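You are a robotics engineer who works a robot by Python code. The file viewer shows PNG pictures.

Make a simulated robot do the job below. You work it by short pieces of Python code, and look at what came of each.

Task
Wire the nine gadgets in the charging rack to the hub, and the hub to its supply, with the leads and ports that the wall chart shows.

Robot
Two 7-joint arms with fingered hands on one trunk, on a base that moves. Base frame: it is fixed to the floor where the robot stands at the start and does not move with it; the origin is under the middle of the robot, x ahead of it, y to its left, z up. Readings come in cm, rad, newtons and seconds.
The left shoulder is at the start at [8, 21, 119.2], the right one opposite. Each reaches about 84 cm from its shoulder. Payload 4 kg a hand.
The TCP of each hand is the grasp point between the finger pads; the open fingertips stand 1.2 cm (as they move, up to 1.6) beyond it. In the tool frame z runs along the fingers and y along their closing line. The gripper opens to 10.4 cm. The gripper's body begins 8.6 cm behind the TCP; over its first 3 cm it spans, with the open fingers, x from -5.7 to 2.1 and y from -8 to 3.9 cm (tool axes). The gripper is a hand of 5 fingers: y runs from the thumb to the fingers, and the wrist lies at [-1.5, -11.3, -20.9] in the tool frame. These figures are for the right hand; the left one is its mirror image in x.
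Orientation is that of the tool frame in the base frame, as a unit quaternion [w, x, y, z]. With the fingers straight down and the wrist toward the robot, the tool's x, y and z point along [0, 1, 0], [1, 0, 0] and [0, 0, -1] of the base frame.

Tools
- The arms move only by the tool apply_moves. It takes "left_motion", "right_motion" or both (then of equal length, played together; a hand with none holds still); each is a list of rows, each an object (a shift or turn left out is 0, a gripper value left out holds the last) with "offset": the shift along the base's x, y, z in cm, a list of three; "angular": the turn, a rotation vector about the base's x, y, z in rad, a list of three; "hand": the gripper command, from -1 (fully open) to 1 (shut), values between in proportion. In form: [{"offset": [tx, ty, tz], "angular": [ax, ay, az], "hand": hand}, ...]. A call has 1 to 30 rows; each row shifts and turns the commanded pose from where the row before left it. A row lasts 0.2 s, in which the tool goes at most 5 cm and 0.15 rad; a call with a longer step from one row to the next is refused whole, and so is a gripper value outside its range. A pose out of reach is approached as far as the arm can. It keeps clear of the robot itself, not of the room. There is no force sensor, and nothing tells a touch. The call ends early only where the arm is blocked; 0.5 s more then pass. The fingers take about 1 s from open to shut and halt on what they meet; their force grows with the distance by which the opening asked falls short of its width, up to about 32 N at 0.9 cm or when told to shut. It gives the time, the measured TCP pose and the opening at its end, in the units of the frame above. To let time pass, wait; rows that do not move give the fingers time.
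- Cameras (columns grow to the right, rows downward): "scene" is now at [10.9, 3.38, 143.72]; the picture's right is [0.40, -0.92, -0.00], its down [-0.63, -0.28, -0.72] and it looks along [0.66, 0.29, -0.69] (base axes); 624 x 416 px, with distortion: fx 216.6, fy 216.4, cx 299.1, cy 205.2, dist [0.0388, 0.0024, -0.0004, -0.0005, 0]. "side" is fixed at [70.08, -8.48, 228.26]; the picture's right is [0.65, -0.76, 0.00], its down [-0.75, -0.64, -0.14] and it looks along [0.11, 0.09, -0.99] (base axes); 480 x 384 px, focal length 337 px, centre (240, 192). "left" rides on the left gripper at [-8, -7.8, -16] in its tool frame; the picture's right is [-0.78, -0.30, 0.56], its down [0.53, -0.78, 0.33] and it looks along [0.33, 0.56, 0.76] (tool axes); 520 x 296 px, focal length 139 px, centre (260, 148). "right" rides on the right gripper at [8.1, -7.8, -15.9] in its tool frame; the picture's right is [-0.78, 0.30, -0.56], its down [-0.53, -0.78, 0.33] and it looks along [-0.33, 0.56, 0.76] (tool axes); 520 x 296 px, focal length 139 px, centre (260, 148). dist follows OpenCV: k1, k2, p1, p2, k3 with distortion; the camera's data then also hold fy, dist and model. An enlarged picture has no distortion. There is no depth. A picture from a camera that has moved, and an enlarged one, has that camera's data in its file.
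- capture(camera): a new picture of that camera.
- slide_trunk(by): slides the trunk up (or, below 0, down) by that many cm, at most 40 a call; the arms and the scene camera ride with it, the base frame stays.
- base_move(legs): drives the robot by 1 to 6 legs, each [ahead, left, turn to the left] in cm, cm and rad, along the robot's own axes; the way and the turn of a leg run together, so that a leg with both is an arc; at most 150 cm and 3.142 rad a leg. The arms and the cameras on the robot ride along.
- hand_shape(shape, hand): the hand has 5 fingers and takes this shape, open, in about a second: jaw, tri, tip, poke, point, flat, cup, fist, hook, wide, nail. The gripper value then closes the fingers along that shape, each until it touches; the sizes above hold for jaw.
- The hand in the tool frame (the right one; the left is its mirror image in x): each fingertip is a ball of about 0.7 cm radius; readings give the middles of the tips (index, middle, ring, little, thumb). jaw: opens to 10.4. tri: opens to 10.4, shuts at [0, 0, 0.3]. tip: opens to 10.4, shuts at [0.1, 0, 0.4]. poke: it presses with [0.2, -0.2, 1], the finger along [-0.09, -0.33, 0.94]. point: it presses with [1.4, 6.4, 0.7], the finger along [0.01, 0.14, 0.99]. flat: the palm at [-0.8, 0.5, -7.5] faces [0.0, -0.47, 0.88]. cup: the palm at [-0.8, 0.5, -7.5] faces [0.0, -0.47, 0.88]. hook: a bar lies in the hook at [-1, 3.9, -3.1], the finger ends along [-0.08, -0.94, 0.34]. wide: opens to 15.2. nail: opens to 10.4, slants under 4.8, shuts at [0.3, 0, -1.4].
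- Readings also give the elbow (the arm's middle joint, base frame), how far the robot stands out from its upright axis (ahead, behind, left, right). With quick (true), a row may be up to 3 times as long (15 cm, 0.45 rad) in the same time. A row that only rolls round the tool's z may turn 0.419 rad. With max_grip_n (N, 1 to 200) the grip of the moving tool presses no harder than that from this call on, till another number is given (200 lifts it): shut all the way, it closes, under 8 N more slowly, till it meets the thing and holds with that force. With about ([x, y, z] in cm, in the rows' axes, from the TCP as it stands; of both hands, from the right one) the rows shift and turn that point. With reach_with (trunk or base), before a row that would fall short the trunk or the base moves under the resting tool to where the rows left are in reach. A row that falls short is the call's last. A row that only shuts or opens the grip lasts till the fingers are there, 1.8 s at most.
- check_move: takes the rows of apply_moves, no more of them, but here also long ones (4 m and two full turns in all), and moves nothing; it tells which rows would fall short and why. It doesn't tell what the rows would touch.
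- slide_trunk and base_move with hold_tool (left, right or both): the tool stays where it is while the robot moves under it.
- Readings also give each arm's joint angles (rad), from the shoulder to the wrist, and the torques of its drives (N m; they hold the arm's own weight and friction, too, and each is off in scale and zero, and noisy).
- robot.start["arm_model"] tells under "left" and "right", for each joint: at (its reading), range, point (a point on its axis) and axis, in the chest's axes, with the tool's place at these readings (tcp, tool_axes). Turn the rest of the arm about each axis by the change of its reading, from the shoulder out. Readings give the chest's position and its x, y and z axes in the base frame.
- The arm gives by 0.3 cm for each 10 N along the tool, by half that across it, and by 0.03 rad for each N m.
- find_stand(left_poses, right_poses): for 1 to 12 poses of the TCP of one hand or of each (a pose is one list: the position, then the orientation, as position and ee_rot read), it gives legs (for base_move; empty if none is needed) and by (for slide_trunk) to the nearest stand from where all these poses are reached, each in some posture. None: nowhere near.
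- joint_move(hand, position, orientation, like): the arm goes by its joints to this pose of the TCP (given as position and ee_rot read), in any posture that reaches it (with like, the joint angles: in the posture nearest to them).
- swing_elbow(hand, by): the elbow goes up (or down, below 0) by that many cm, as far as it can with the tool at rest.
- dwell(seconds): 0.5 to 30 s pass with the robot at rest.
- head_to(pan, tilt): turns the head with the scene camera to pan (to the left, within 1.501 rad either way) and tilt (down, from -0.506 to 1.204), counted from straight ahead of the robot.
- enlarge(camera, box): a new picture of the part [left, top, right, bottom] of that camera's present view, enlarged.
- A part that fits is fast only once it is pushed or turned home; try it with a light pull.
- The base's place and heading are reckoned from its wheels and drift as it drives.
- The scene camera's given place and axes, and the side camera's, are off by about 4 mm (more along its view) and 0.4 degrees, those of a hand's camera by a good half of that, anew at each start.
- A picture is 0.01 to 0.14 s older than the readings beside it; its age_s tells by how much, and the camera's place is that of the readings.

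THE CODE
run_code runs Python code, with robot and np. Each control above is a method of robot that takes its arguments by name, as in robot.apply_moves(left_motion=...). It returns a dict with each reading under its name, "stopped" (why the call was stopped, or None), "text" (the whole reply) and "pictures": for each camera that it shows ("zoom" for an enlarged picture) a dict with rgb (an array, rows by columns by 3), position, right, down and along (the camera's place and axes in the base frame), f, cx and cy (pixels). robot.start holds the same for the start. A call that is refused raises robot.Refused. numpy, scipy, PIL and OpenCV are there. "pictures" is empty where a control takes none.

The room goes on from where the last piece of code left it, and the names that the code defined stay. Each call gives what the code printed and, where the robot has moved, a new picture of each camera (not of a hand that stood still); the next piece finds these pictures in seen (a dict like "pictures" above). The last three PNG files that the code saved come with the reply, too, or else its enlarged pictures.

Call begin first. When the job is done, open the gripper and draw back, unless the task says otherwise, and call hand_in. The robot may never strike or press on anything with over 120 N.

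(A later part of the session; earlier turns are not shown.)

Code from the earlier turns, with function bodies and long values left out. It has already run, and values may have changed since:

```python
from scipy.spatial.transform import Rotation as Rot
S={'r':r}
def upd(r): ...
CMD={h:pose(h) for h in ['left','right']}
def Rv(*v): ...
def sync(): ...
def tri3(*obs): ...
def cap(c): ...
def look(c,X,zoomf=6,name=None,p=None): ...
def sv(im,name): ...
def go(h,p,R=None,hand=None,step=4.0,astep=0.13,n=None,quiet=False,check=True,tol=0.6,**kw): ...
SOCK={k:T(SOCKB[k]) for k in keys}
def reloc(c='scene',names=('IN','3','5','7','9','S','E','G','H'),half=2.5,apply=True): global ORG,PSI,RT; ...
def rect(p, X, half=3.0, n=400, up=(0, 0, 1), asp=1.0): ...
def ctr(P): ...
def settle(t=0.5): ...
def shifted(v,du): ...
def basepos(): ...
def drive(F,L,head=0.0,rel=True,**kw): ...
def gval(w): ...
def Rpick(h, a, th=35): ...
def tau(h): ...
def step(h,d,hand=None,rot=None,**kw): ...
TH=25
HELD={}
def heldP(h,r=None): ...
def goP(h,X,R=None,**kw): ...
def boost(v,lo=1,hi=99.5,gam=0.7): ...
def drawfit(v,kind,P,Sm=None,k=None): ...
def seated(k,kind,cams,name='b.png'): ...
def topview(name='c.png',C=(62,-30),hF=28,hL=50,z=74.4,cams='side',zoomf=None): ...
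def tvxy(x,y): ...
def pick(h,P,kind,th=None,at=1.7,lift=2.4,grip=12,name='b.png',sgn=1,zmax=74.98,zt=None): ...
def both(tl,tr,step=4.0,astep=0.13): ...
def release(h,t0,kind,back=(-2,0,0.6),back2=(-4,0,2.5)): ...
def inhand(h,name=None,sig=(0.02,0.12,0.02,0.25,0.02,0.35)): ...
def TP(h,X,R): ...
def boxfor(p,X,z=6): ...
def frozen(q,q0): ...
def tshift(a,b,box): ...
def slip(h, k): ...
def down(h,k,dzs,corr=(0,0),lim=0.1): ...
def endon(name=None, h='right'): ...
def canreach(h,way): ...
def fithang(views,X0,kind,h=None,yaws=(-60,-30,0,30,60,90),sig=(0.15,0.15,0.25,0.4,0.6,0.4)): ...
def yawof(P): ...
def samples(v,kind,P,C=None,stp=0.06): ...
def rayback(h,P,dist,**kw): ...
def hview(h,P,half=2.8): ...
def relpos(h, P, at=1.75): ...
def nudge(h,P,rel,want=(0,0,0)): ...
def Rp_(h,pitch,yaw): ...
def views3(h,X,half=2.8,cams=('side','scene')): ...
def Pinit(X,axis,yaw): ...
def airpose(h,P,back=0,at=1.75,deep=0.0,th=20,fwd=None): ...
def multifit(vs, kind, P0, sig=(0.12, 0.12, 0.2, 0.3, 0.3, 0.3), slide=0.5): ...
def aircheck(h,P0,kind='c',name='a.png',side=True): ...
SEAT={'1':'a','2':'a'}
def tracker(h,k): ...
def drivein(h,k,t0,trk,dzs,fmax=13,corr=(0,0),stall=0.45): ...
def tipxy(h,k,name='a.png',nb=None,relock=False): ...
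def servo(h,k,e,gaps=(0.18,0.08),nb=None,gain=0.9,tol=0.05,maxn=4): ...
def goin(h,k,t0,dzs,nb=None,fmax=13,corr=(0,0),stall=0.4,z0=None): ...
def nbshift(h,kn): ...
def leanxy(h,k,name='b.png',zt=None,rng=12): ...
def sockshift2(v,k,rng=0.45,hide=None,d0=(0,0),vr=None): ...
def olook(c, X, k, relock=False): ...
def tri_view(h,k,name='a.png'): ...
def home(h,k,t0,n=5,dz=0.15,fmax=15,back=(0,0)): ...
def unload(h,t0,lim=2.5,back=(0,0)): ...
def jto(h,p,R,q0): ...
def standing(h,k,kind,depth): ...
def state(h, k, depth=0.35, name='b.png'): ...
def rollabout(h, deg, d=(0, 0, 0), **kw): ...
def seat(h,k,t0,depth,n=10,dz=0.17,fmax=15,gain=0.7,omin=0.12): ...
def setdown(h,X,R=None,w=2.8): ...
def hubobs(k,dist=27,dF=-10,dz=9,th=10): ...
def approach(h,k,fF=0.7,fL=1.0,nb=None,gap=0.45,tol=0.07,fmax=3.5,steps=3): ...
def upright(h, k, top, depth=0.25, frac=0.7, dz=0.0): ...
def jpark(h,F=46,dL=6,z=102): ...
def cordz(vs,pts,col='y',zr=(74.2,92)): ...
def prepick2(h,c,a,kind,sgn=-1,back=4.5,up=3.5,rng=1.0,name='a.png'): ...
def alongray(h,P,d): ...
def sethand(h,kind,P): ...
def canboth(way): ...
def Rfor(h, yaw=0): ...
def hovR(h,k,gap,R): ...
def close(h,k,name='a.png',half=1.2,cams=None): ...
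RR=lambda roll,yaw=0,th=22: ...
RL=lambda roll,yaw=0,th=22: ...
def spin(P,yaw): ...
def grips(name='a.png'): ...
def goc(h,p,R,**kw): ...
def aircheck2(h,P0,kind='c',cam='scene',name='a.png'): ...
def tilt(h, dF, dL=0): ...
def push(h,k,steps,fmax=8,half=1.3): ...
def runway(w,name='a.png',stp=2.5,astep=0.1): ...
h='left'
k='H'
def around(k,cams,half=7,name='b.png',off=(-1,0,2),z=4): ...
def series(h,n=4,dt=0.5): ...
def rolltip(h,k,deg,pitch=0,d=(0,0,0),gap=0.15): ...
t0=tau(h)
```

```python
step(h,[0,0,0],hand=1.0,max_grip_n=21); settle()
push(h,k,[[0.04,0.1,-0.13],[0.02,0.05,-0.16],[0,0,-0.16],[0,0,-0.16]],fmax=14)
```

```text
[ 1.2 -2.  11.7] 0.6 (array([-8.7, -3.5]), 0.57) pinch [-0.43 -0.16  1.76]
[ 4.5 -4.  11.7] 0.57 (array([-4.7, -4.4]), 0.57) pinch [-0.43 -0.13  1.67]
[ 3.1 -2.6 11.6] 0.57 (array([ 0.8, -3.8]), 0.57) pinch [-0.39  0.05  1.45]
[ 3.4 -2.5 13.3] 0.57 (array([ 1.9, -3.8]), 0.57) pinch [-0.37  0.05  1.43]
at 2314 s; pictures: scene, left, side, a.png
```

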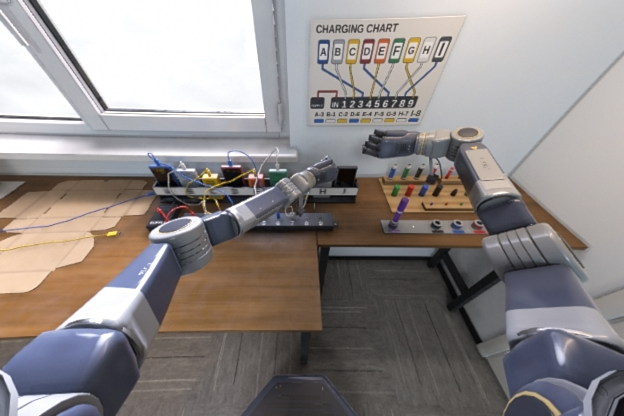

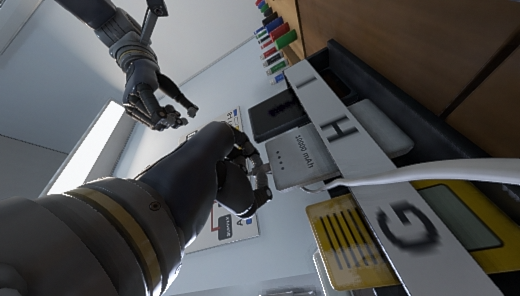

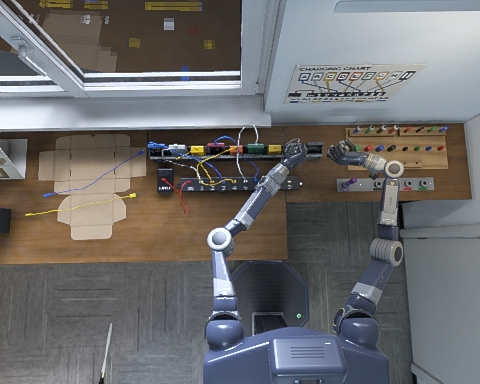

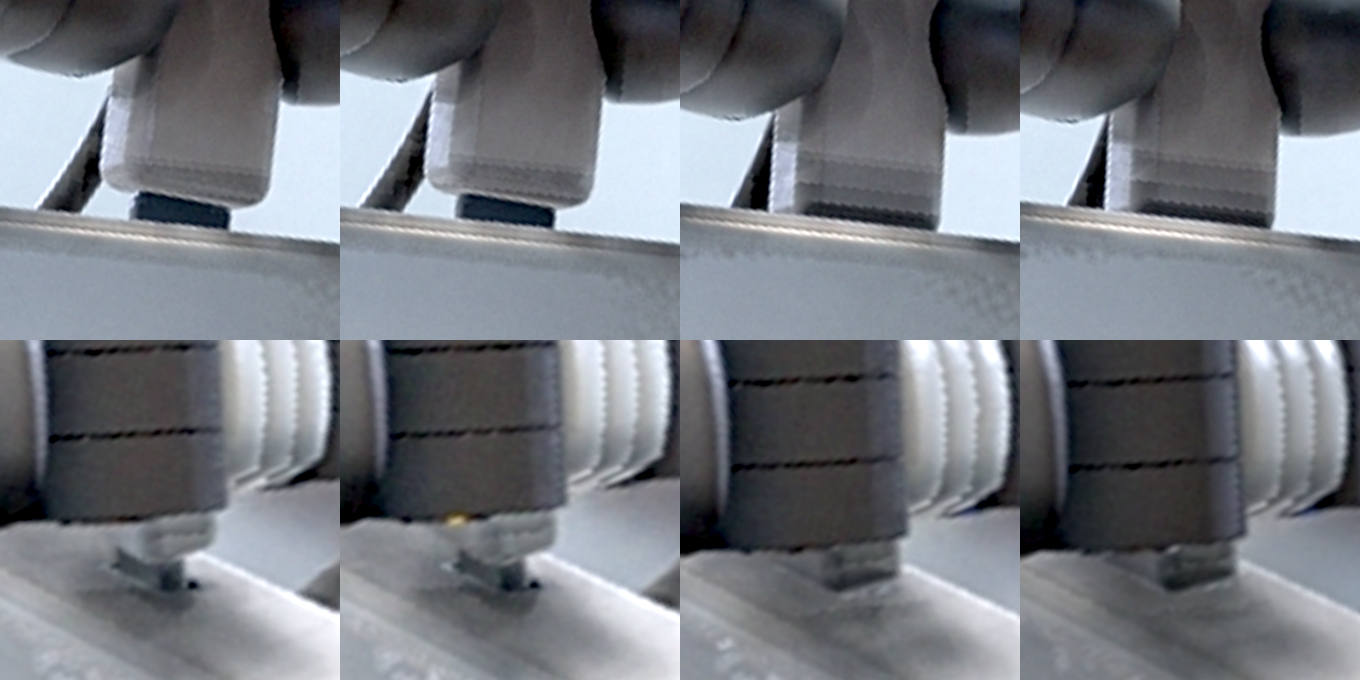

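```python
push(h,k,[[-0.02,0.0,-0.14]],fmax=16)
release(h,t0,'c',back=(-1.6,0,1),back2=(-3,0,6)); SEAT['H']='c'
seated('H','c',('left','right','scene'),name='b.png')
```

```text
[ 1.3 -1.1 13.9] 0.57 (array([ 5.9, -6.9]), 0.57) pinch [-0.28 -0.14  1.14]
at 2320 s; pictures: scene, left, side, a.png, b.png
```

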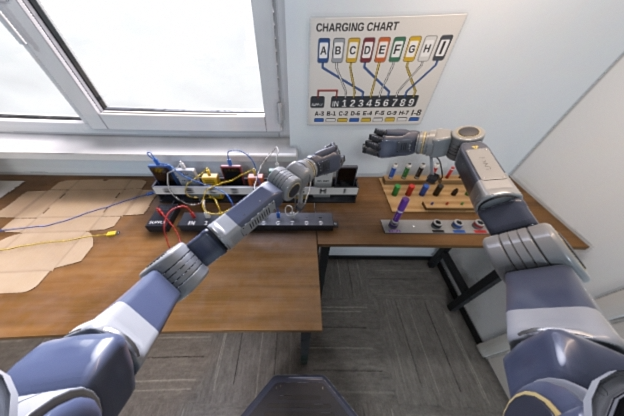

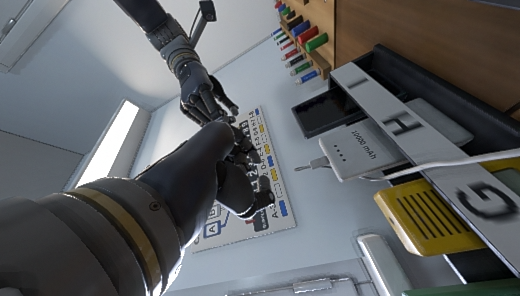

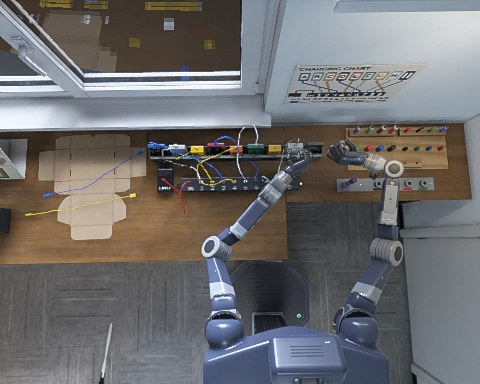

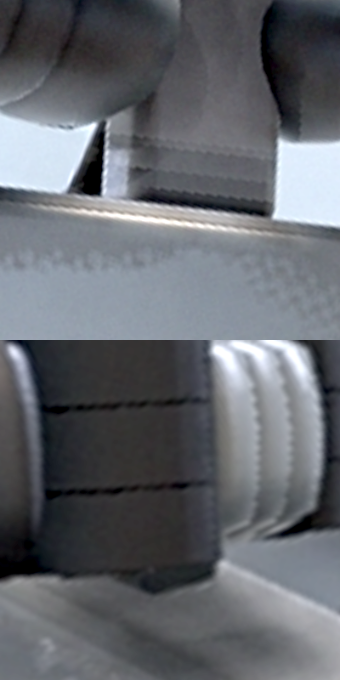

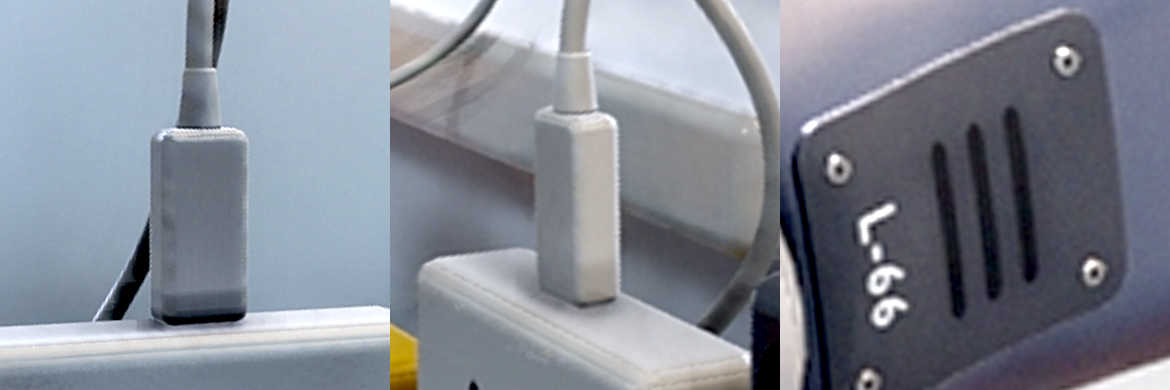

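```python
step('left',[-3,0,7],n=3)
both(TP('left',[54,-50,104],RL(0,-10)),TP('right',[56,-92,106],RR(0,10)),step=3)
upd(robot.slide_trunk(by=8)); settle(); sync()
X=np.array([78,-71,82.]); sv(np.hstack([boost(rect(look(c,X,4),X,14,640))['rgb'] for c in ('scene','side')]),'a.png'); print(S['r']['chest position'])
```

```text
left p [ 55.297 -50.165 103.58 ] err [-0.108  0.083 -0.081] rot err deg [ 0.046 -0.214  0.183] open 1.79 q [ 1.285  0.702 -0.899  2.231  1.482 -1.29  -1.669]
right p [ 57.102 -91.741 105.63 ] err [-0.303  0.011 -0.031] rot err deg [-0.026 -0.212  0.232] open 2.05 q [ 1.546  1.115 -1.131  2.03  -1.201  1.023  1.248]
[54.78, -44.12, 120.1]
at 2328 s; pictures: scene, right, left, side, a.png
```

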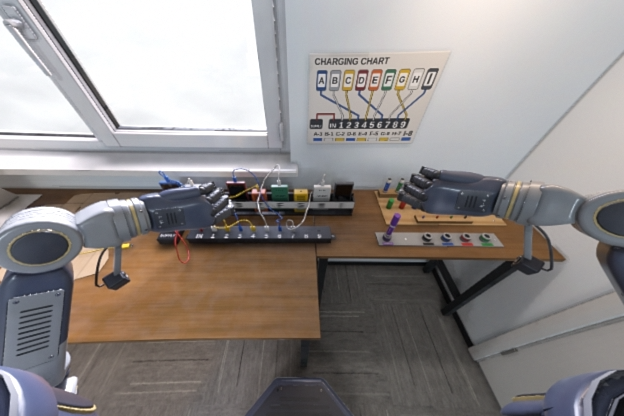

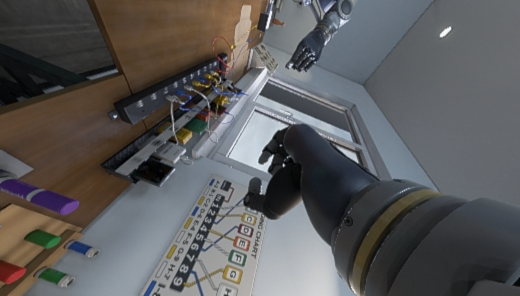

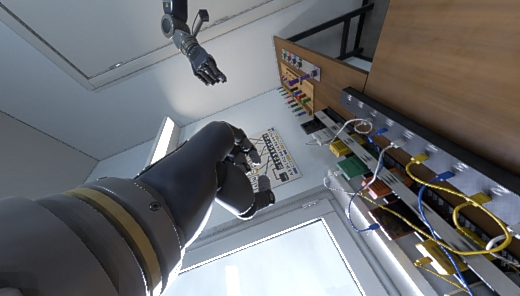

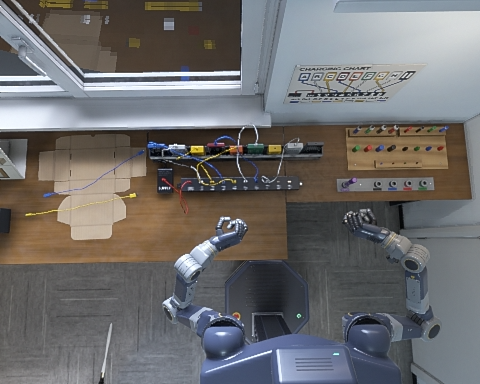

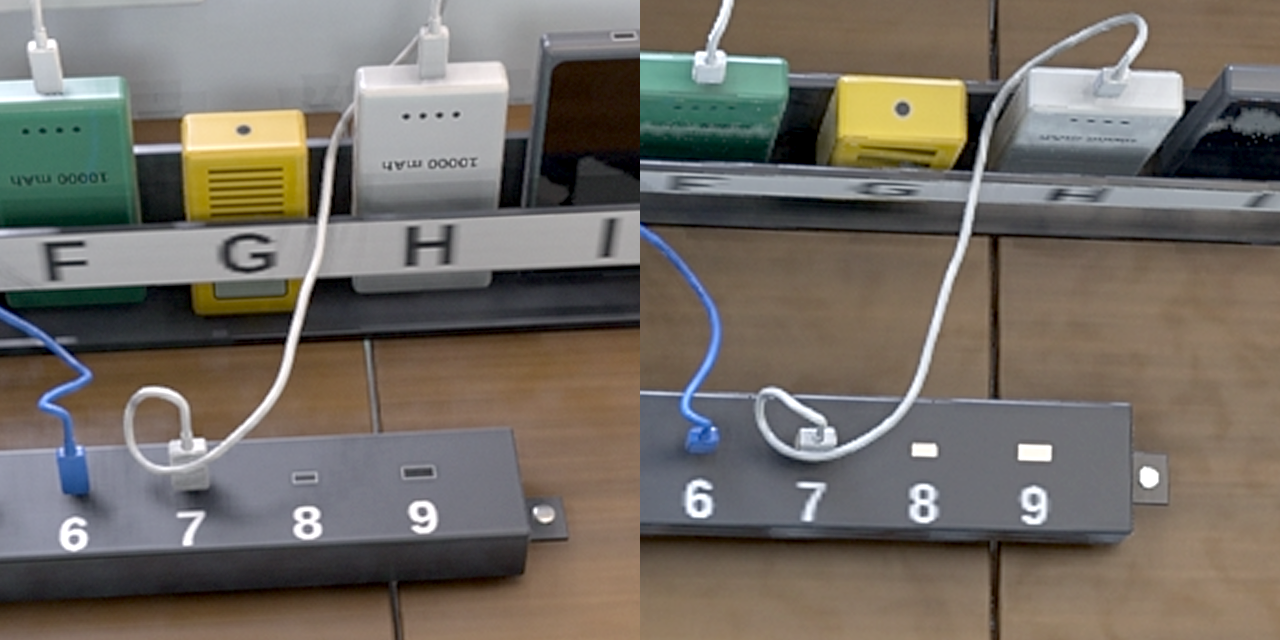

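```python
drive(8,-1,rel=False)
upd(robot.head_to(pan=-0.1,tilt=0.85))
reloc(names=('7','8','9','G','H','I','S','IN')); print(basepos())
topview('c.png',C=(70,15),hF=25,hL=42)
```

```text
base (array([7.937, 0.87 ]), np.float64(0.003912650247488214))
reloc n 3 deg 0.301 shift [0.406 1.092] res 0.012
(array([7.927, 0.153]), np.float64(-0.0013348272900659541))
at 2333 s; pictures: scene, right, left, side, c.png
```

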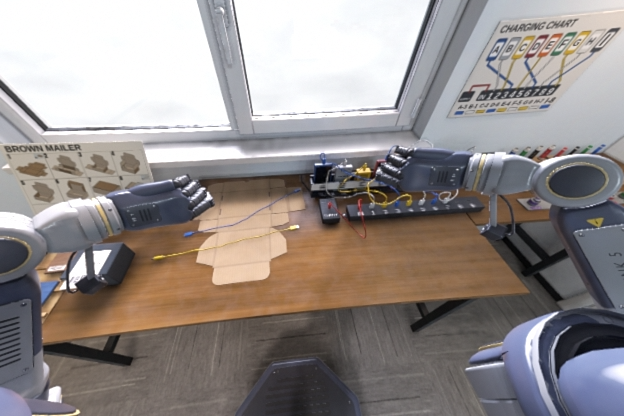

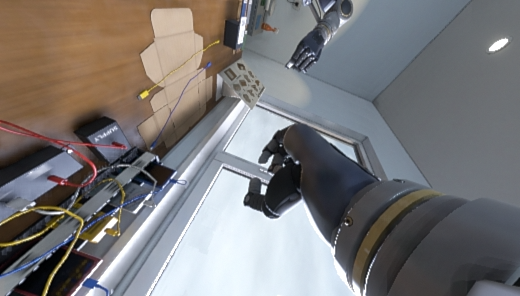

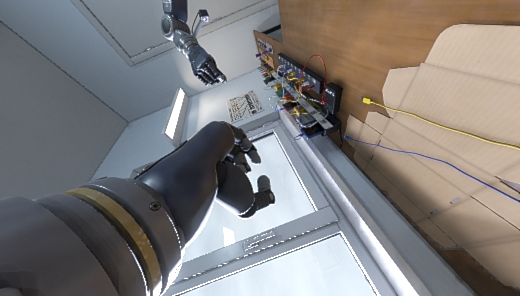

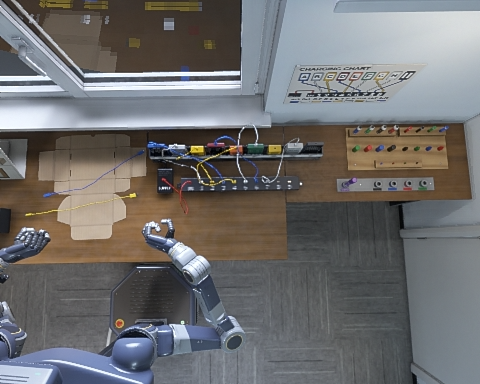

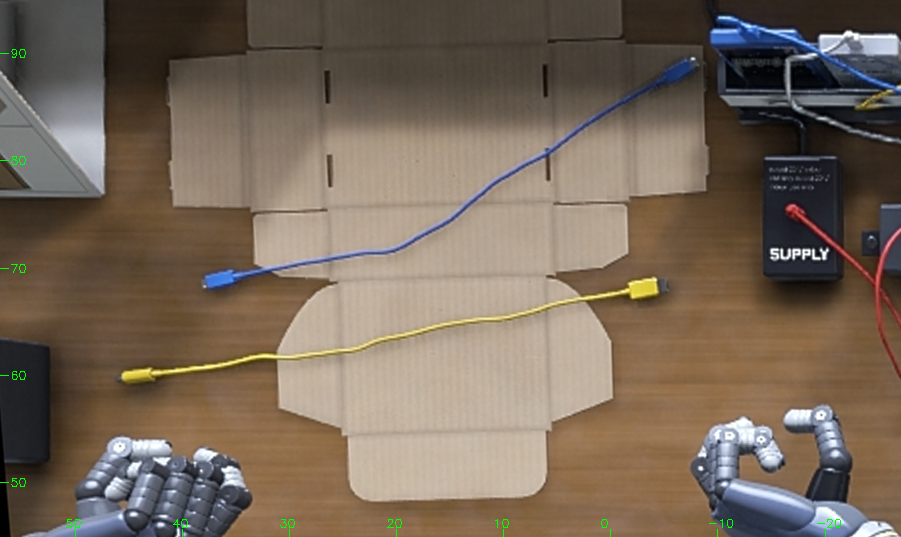

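```python
h='left'
c=tvxy(219,279); a=tvxy(203,283)-tvxy(233,276); a/=np.linalg.norm(a); print(c,a)
R=Rpick('left',-a,TH)
way=[([60,36,95],R),([c[0]-1,c[1]+3,80],R),([c[0],c[1],75],R)]
print(canreach('left',way))
goP('right',[52,-22,104],RR(0,15),quiet=True)
goP('left',*way[0],hand=gval(2.35),quiet=True)
P=prepick2('left',c,a,'c',sgn=-1,back=3.8)
```

```text
[68.973 36.56 ] [-0.227  0.974]
(True, 'every row is in reach\nleft fingertips at the last pose, as now bent (base frame): [[25.2, 73.5, 75.1], [22.1, 73.1, 77.7], [20.4, 73.8, 77.7], [19.3, 74.5, 77.8')
left p [68.425 39.742 77.34 ] err [ 0.221 -0.116  0.372] rot err deg [ 0.139 -0.131 -0.205] open 2.35 q [ 0.89   0.749 -0.705  0.836  1.037 -0.904 -0.246]
plug mid [68.631 36.552 74.375] dir deg 102.9 [(149, 0.004, 0.99)]
at 2342 s; pictures: scene, right, left, side, a.png
```

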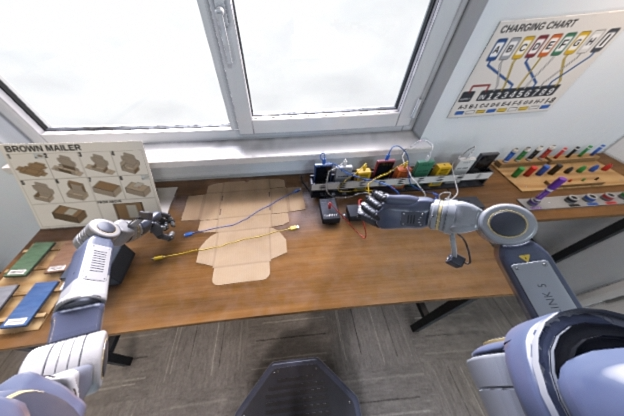

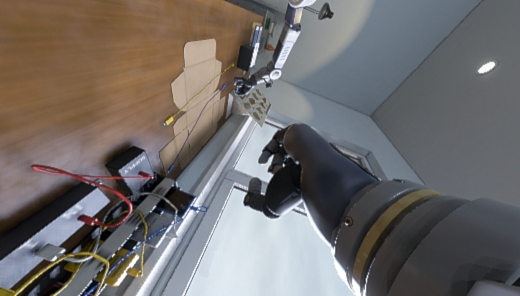

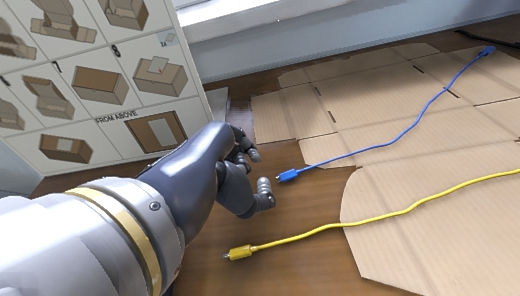

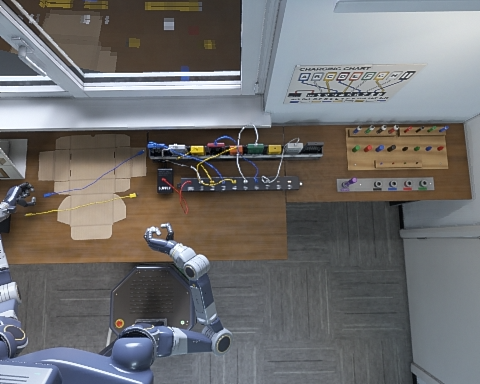

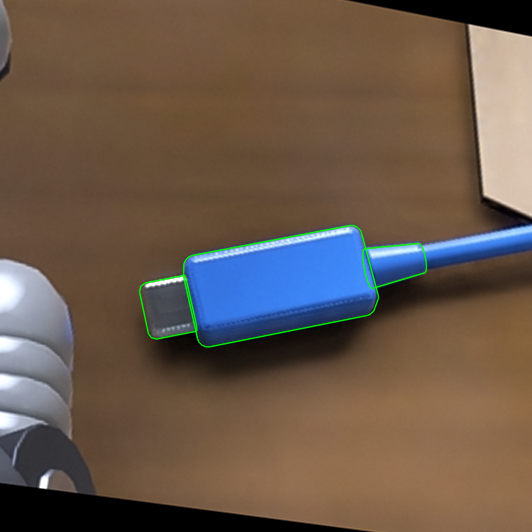

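```python
ok=pick('left',P,'c',at=1.15,grip=7,sgn=-1); print(ok)
if ok: inhand('left','a.png'); print(HELD['left']['P'][1][:,2].round(2))
```

```text
touch at [68.721 36.685 74.836] aim [68.598 36.698 74.85 ] [-1.7 -0.1  4.9]
opening 0.76 0.76 [-0.34, 1.05, -1.26] [-0.33, -1.37, -1.52]
True
inhand [(120, 0.97)] [-0.123 -0.008 -0.153]
[ 0.91  0.04 -0.42]
at 2351 s; pictures: scene, left, side, b.png, a.png
```

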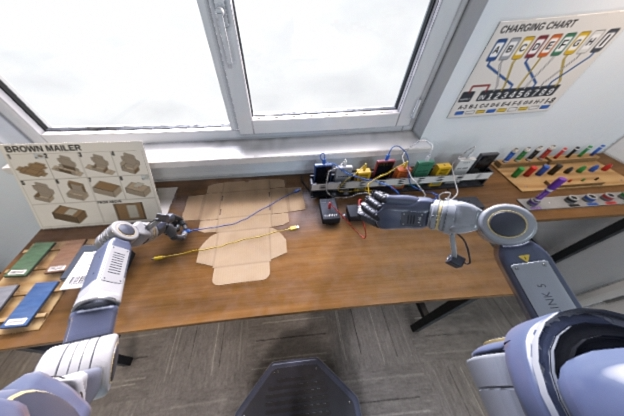

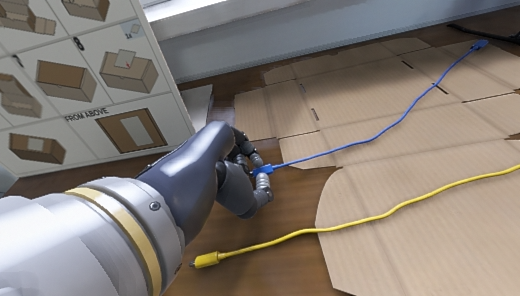

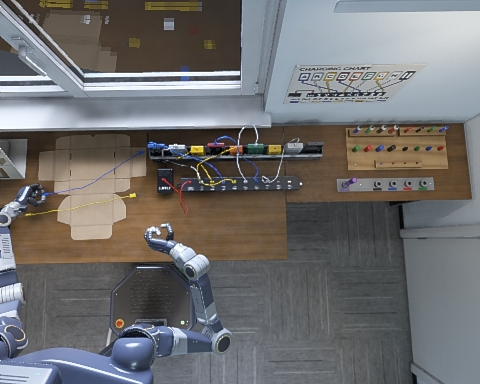

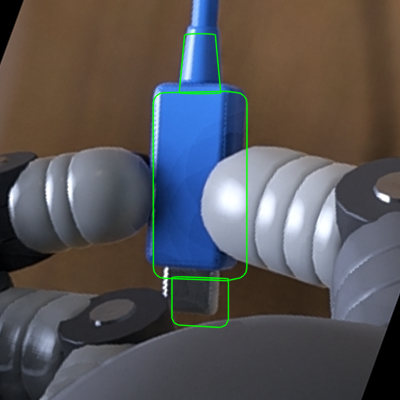

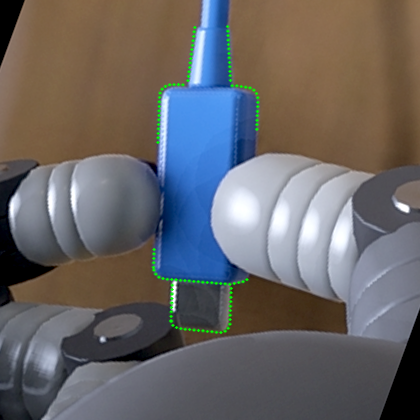

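```python
from scipy.spatial.transform import Slerp
def slerpR(Ra,Rb,t): return Slerp([0,1],Rot.from_matrix([Ra,Rb]))(t).as_matrix()
Ra=CMD['left'][1]; Rb=RL(0,-25,25)
way=[([70,33,85],slerpR(Ra,Rb,0.1)),([73,24,102],slerpR(Ra,Rb,0.5)),([78,11,114],slerpR(Ra,Rb,0.85)),([80,2,123],Rb),([72,2,131],Rb),([58,1,137],RL(0,-25,22))]
for i in range(1,7): print(canreach('left',way[:i]))
```

```text
(True, 'every row is in reach\nleft fingertips at the last pose, as now bent (base frame): [[28.2, 71.0, 85.2], [25.2, 71.2, 88.5], [23.7, 72.3, 88.5], [22.7, 73.1, 88.7')
(True, 'every row is in reach\nleft fingertips at the last pose, as now bent (base frame): [[36.8, 65.8, 102.5], [33.5, 65.8, 105.5], [32.9, 67.3, 106.5], [32.5, 68.1, 1')
(True, 'every row is in reach\nleft fingertips at the last pose, as now bent (base frame): [[49.2, 59.3, 114.3], [45.7, 59.4, 117.0], [45.6, 60.2, 118.8], [45.5, 60.5, 1')
(True, 'every row is in reach\nleft fingertips at the last pose, as now bent (base frame): [[56.6, 54.1, 123.0], [53.1, 54.4, 125.8], [53.1, 54.6, 127.6], [53.0, 54.6, 1')
(True, 'every row is in reach\nleft fingertips at the last pose, as now bent (base frame): [[50.9, 48.5, 131.0], [47.3, 48.8, 133.8], [47.3, 49.0, 135.6], [47.2, 49.1, 1')
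(True, 'every row is in reach\nleft fingertips at the last pose, as now bent (base frame): [[41.5, 38.1, 137.1], [37.8, 38.3, 139.6], [37.7, 38.5, 141.4], [37.6, 38.5, 1')
at 2351 s; pictures: scene, side
```

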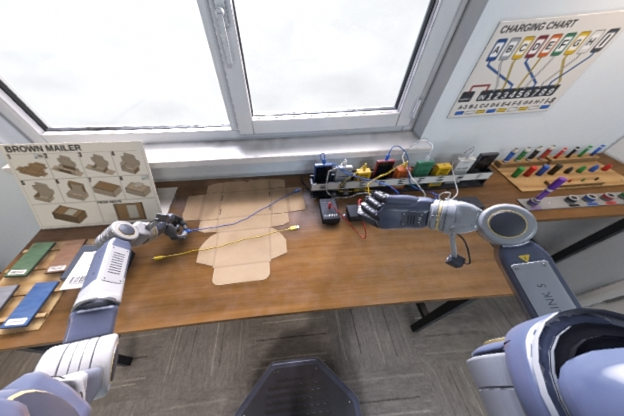

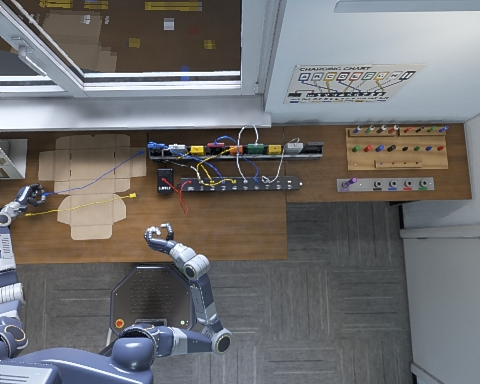

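```python
for i,(X,R) in enumerate(way):
    goP('left',X,R,step=2.5 if i not in (3,) else 1.0,quiet=True); print(S['r']['left_opening'])
    assert S['r']['left_opening']>0.4
upd(robot.dwell(seconds=13)); grips('a.png')
```

```text
0.76
0.71
0.71
0.71
0.7
0.7
inhand [(120, 0.99)] [ 0.113 -0.243 -0.186]
left axis [ 0.95  0.14 -0.27] rel [-0.77 -0.27  0.52] open 0.7
at 2378 s; pictures: scene, left, side, a.png
```

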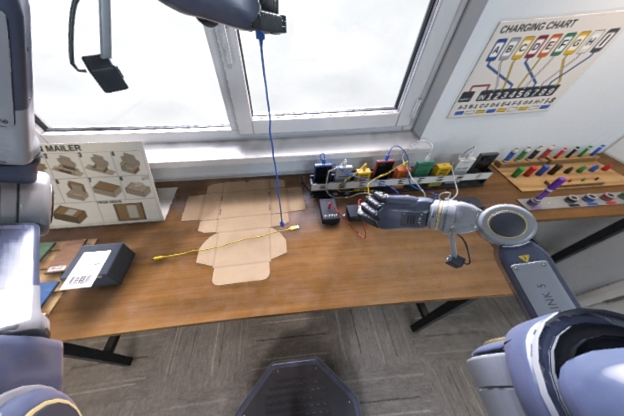

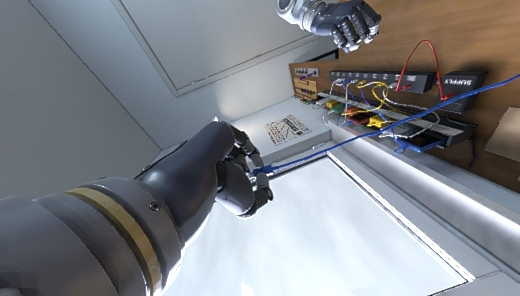

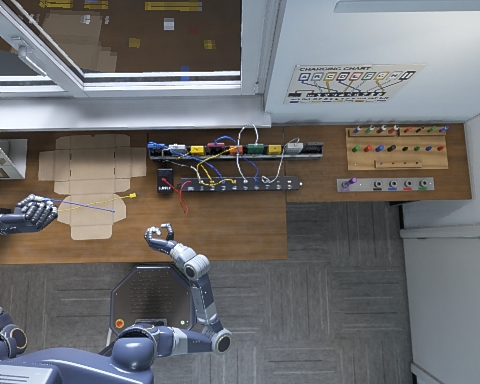

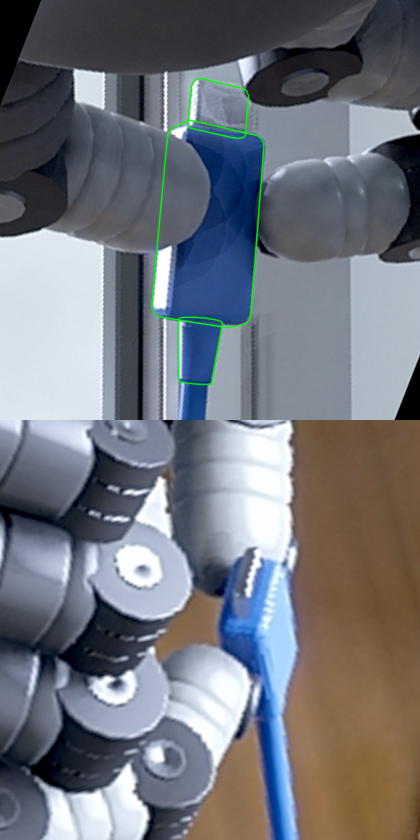

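```python
ps=cap('scene'); pd_=cap('side')
X,e=tri3((ps,(282,224)),(pd_,(113,211))); print(X,e)
vs=views3('right',X,half=3.2); sv(np.hstack([v['rgb'] for v in vs]),'a.png')
```

```text
[59.687  0.518 88.418] [0.051, 0.051]
at 2378 s; pictures: a.png
```

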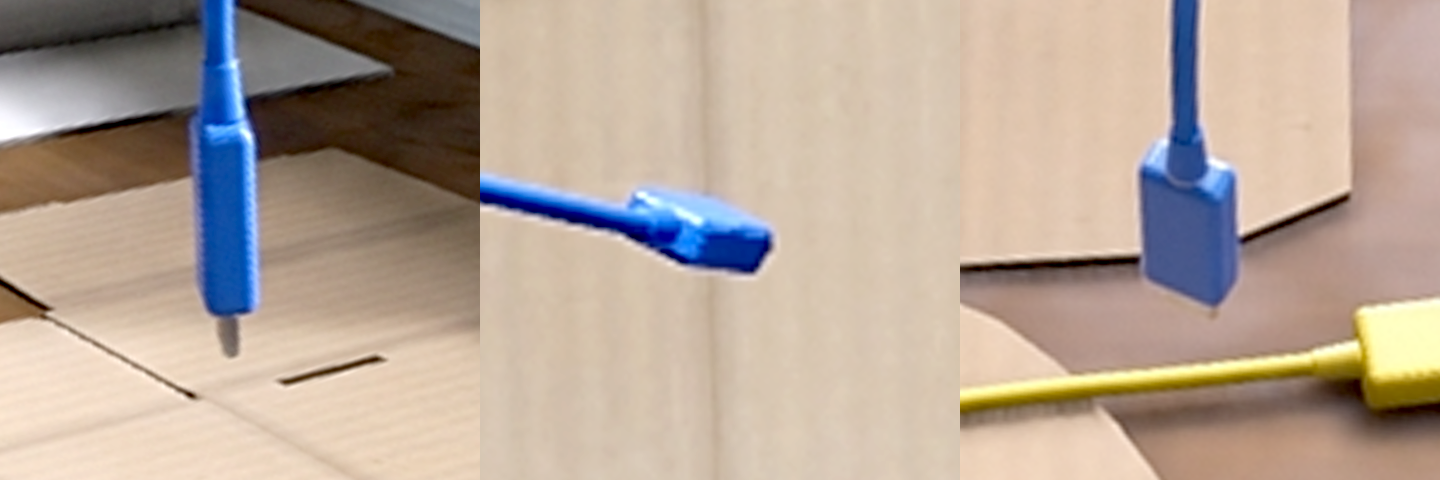

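```python
for y in (20,15,10,5,0):
    r=canreach('left',[([58,1,139],RL(0,-10,22)),([57,0,141],RL(0,y,22))]); print(y,r[0],r[1][:100])
    if r[0]: break
goP('left',[57,0,141],RL(0,y,22),step=0.6,astep=0.05,quiet=False); upd(robot.dwell(seconds=10)); print(S['r']['left_opening'])
X=X+[-1,-1,4]
vs=views3('right',X,half=3.6); sv(np.hstack([v['rgb'] for v in vs]),'a.png')
```

```text
20 True every row is in reach
left fingertips at the last pose, as now bent (base frame): [[41.9, 37.2, 141.
left p [ 58.34    0.355 140.97 ] err [-0.    -0.133  0.309] rot err deg [ 0.441 -0.173 -0.168] open 0.7 q [ 0.117  1.937 -0.71   1.56   0.785 -1.735 -0.548]
0.7
at 2392 s; pictures: scene, left, side, a.png
```

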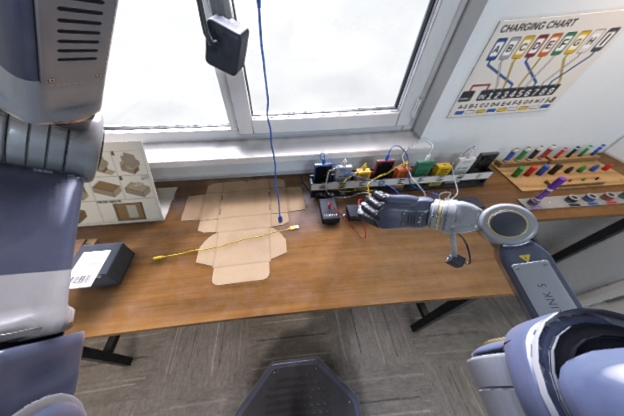

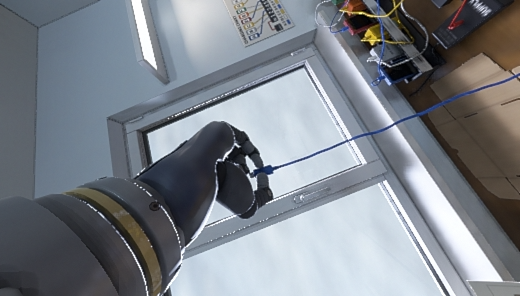

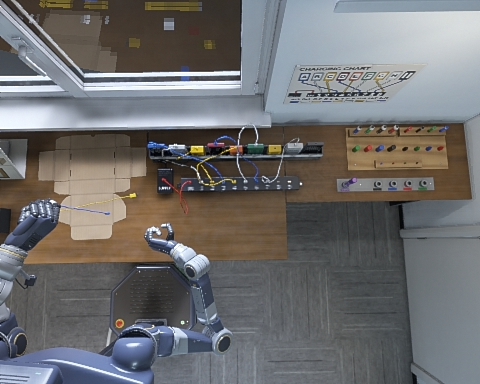

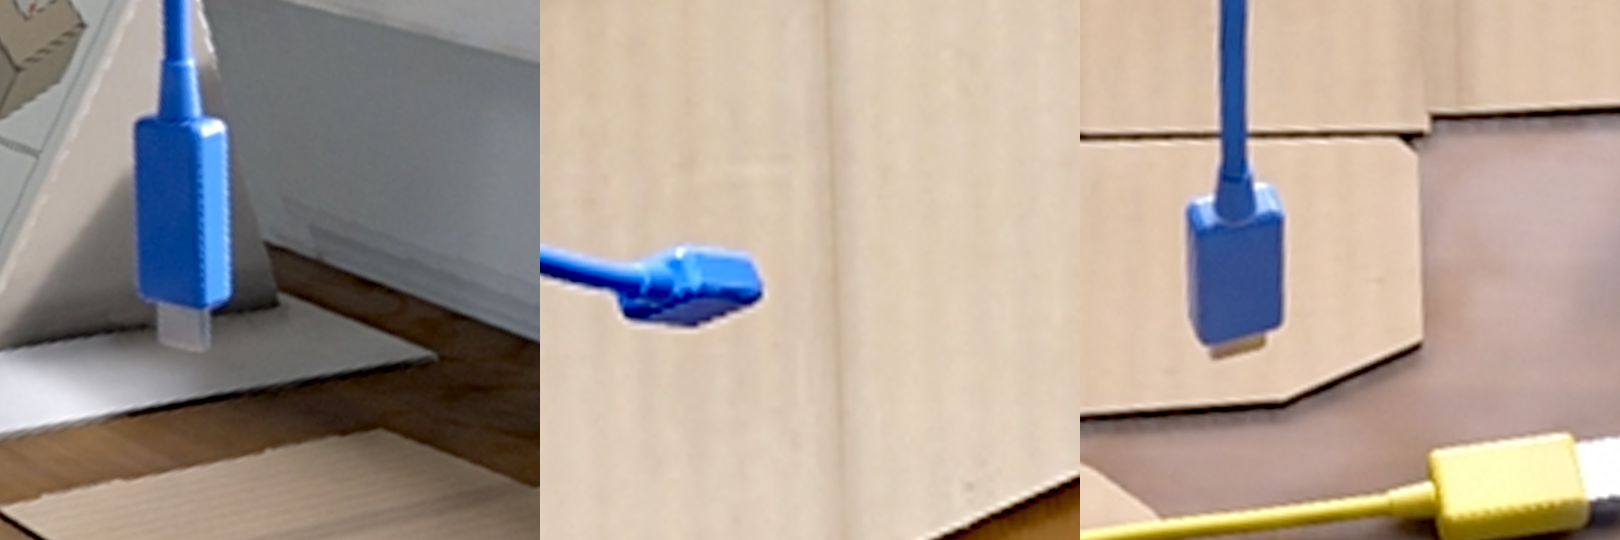

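```python
h='right'
Xc,e=tri3((vs[0],(183,212)),(vs[1],(690-540,286)),(vs[2],(1236-1080,262))); print(Xc,e)
ax=np.array([0,0,-1.]); P,Sm=multifit(vs,'c',Pinit(Xc+ax*1.3,ax,22))
sv(np.hstack([drawfit(v,'c',P,s) for v,s in zip(vs,Sm)]),'b.png')
FW=np.array([0.93,0.37,0]); THR=27
go(h,*rayback(h,P,12,th=THR,fwd=FW),hand=gval(2.6),quiet=True,step=3)
go(h,*rayback(h,P,5,th=THR,fwd=FW),step=2); settle(); upd(robot.dwell(seconds=3))
vs=views3(h,ctr(P)); P,Sm=multifit(vs,'c',P)
sv(np.hstack([drawfit(v,'c',P,s) for v,s in zip(vs,Sm)]),'a.png'); print(S['r']['left_opening'])
```

```text
[58.379  1.046 92.943] [0.107, 0.093, 0.032]
at [58.28  1.05 91.71] axis [ 0.03  0.02 -1.  ] yaw 24.5 [(170, 1.0), (84, 0.58), (123, 1.0)]
right p [56.156 -2.164 92.74 ] err [-0.045 -0.032 -0.018] rot err deg [ 0.29   0.286 -0.202] open 2.44 q [ 1.166  0.564 -1.595  1.843 -1.785  0.768  1.038]
at [57.93  1.05 91.74] axis [ 0.03  0.03 -1.  ] yaw 10.7 [(158, 0.94), (90, 0.51), (127, 1.0)]
0.7
at 2399 s; pictures: scene, right, side, b.png, a.png
```

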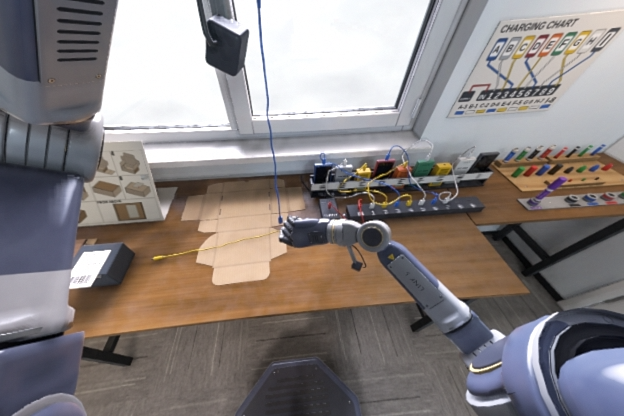

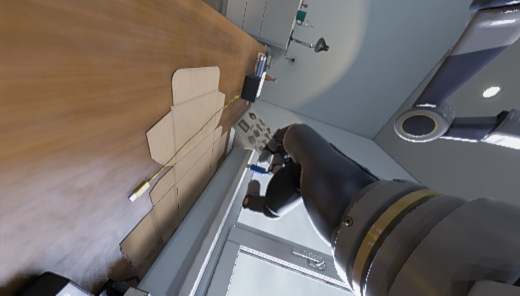

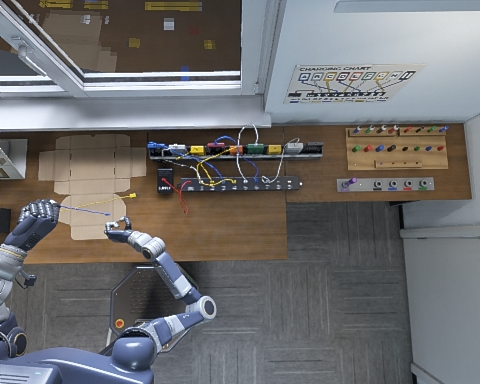

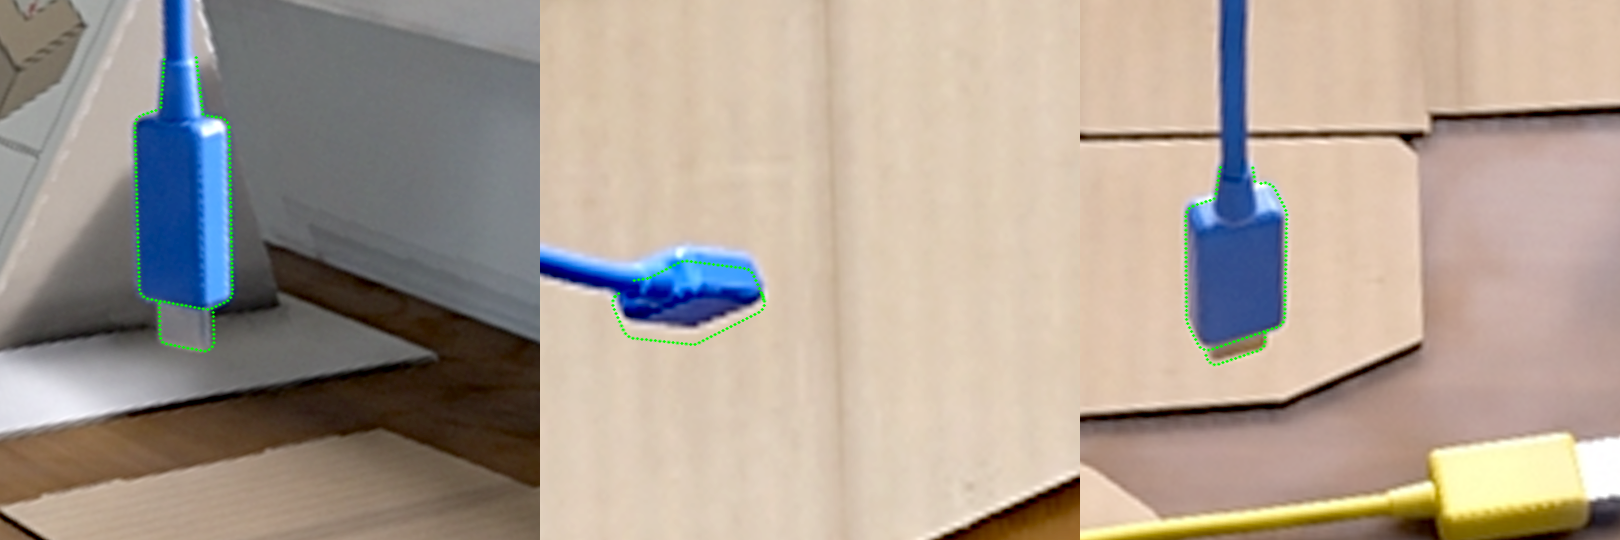

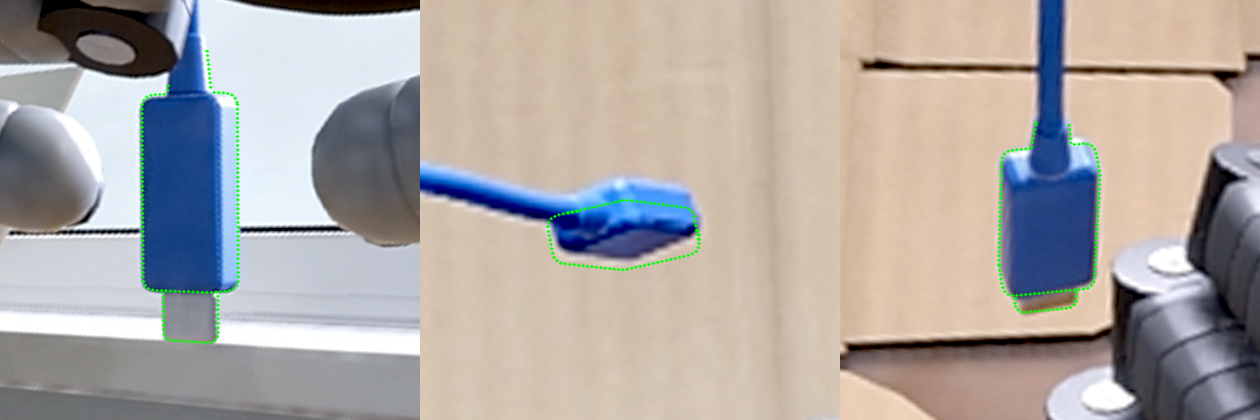

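```python
vs=views3(h,ctr(P)); vs[1]=shifted(vs[1],np.array([0,-17.])); P,Sm=multifit(vs,'c',spin(P,20))
sv(np.hstack([drawfit(v,'c',P,s) for v,s in zip(vs,Sm)]),'b.png')
```

```text
at [57.91  1.04 91.73] axis [ 0.04  0.03 -1.  ] yaw 16.4 [(158, 0.96), (88, 0.99), (122, 1.0)]
at 2399 s; pictures: b.png
```

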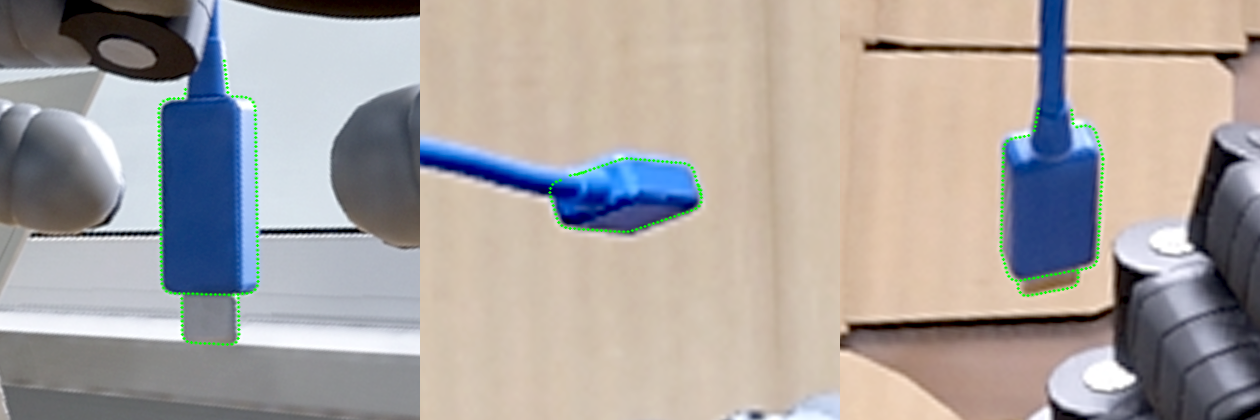

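```python
THR=26; P=spin(P,18)
goc(h,*rayback(h,P,2,th=THR,fwd=FW),step=1.2,quiet=True); settle()
goc(h,*airpose(h,P,th=THR,fwd=FW),step=0.8); settle(); upd(robot.dwell(seconds=1))
P2,rel=aircheck2(h,P,'c',cam='side')
```

```text
right p [59.034  1.548 93.05 ] err [-0.054  0.011 -0.069] rot err deg [ 0.05  -0.055 -0.269] open 2.44 q [ 0.922  0.503 -1.478  1.794 -2.1    0.634  1.293]
own fit [(176, 1.0)] rel [-0.01 -0.12  0.26]
at 2403 s; pictures: scene, right, side, a.png
```

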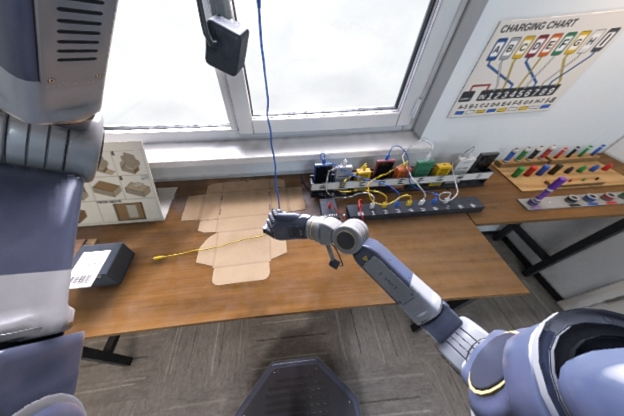

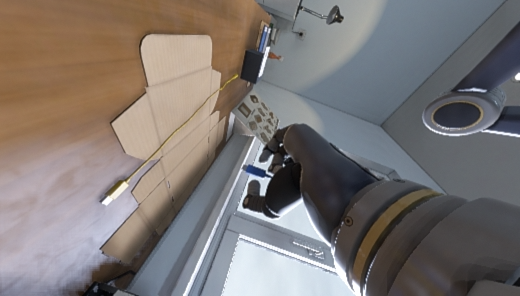

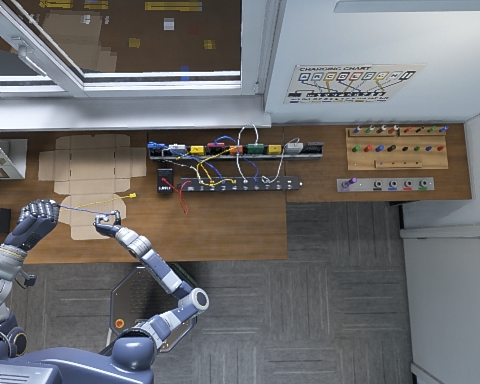

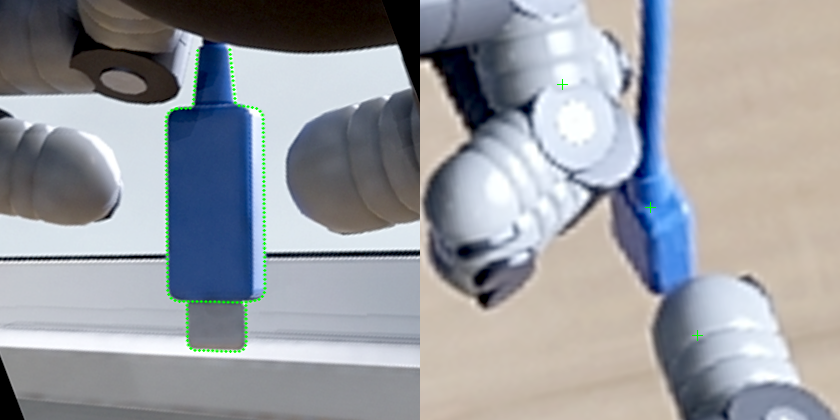

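```python
nudge(h,P2,rel,want=(0,0,0.17))
P2,rel=aircheck2(h,P2,'c',cam='side',name='b.png')
if abs(rel[1])<0.25:
    step(h,[0,0,0],hand=1.0,max_grip_n=3); settle(); print(S['r'][h+'_opening'])
    step(h,[0,0,0],hand=1.0,max_grip_n=9); settle(); print(S['r'][h+'_opening'])
    sethand(h,'c',P2); grips('a.png')
```

```text
own fit [(176, 1.0)] rel [-0.03  0.31  0.33]
at 2404 s; pictures: scene, side, b.png
```

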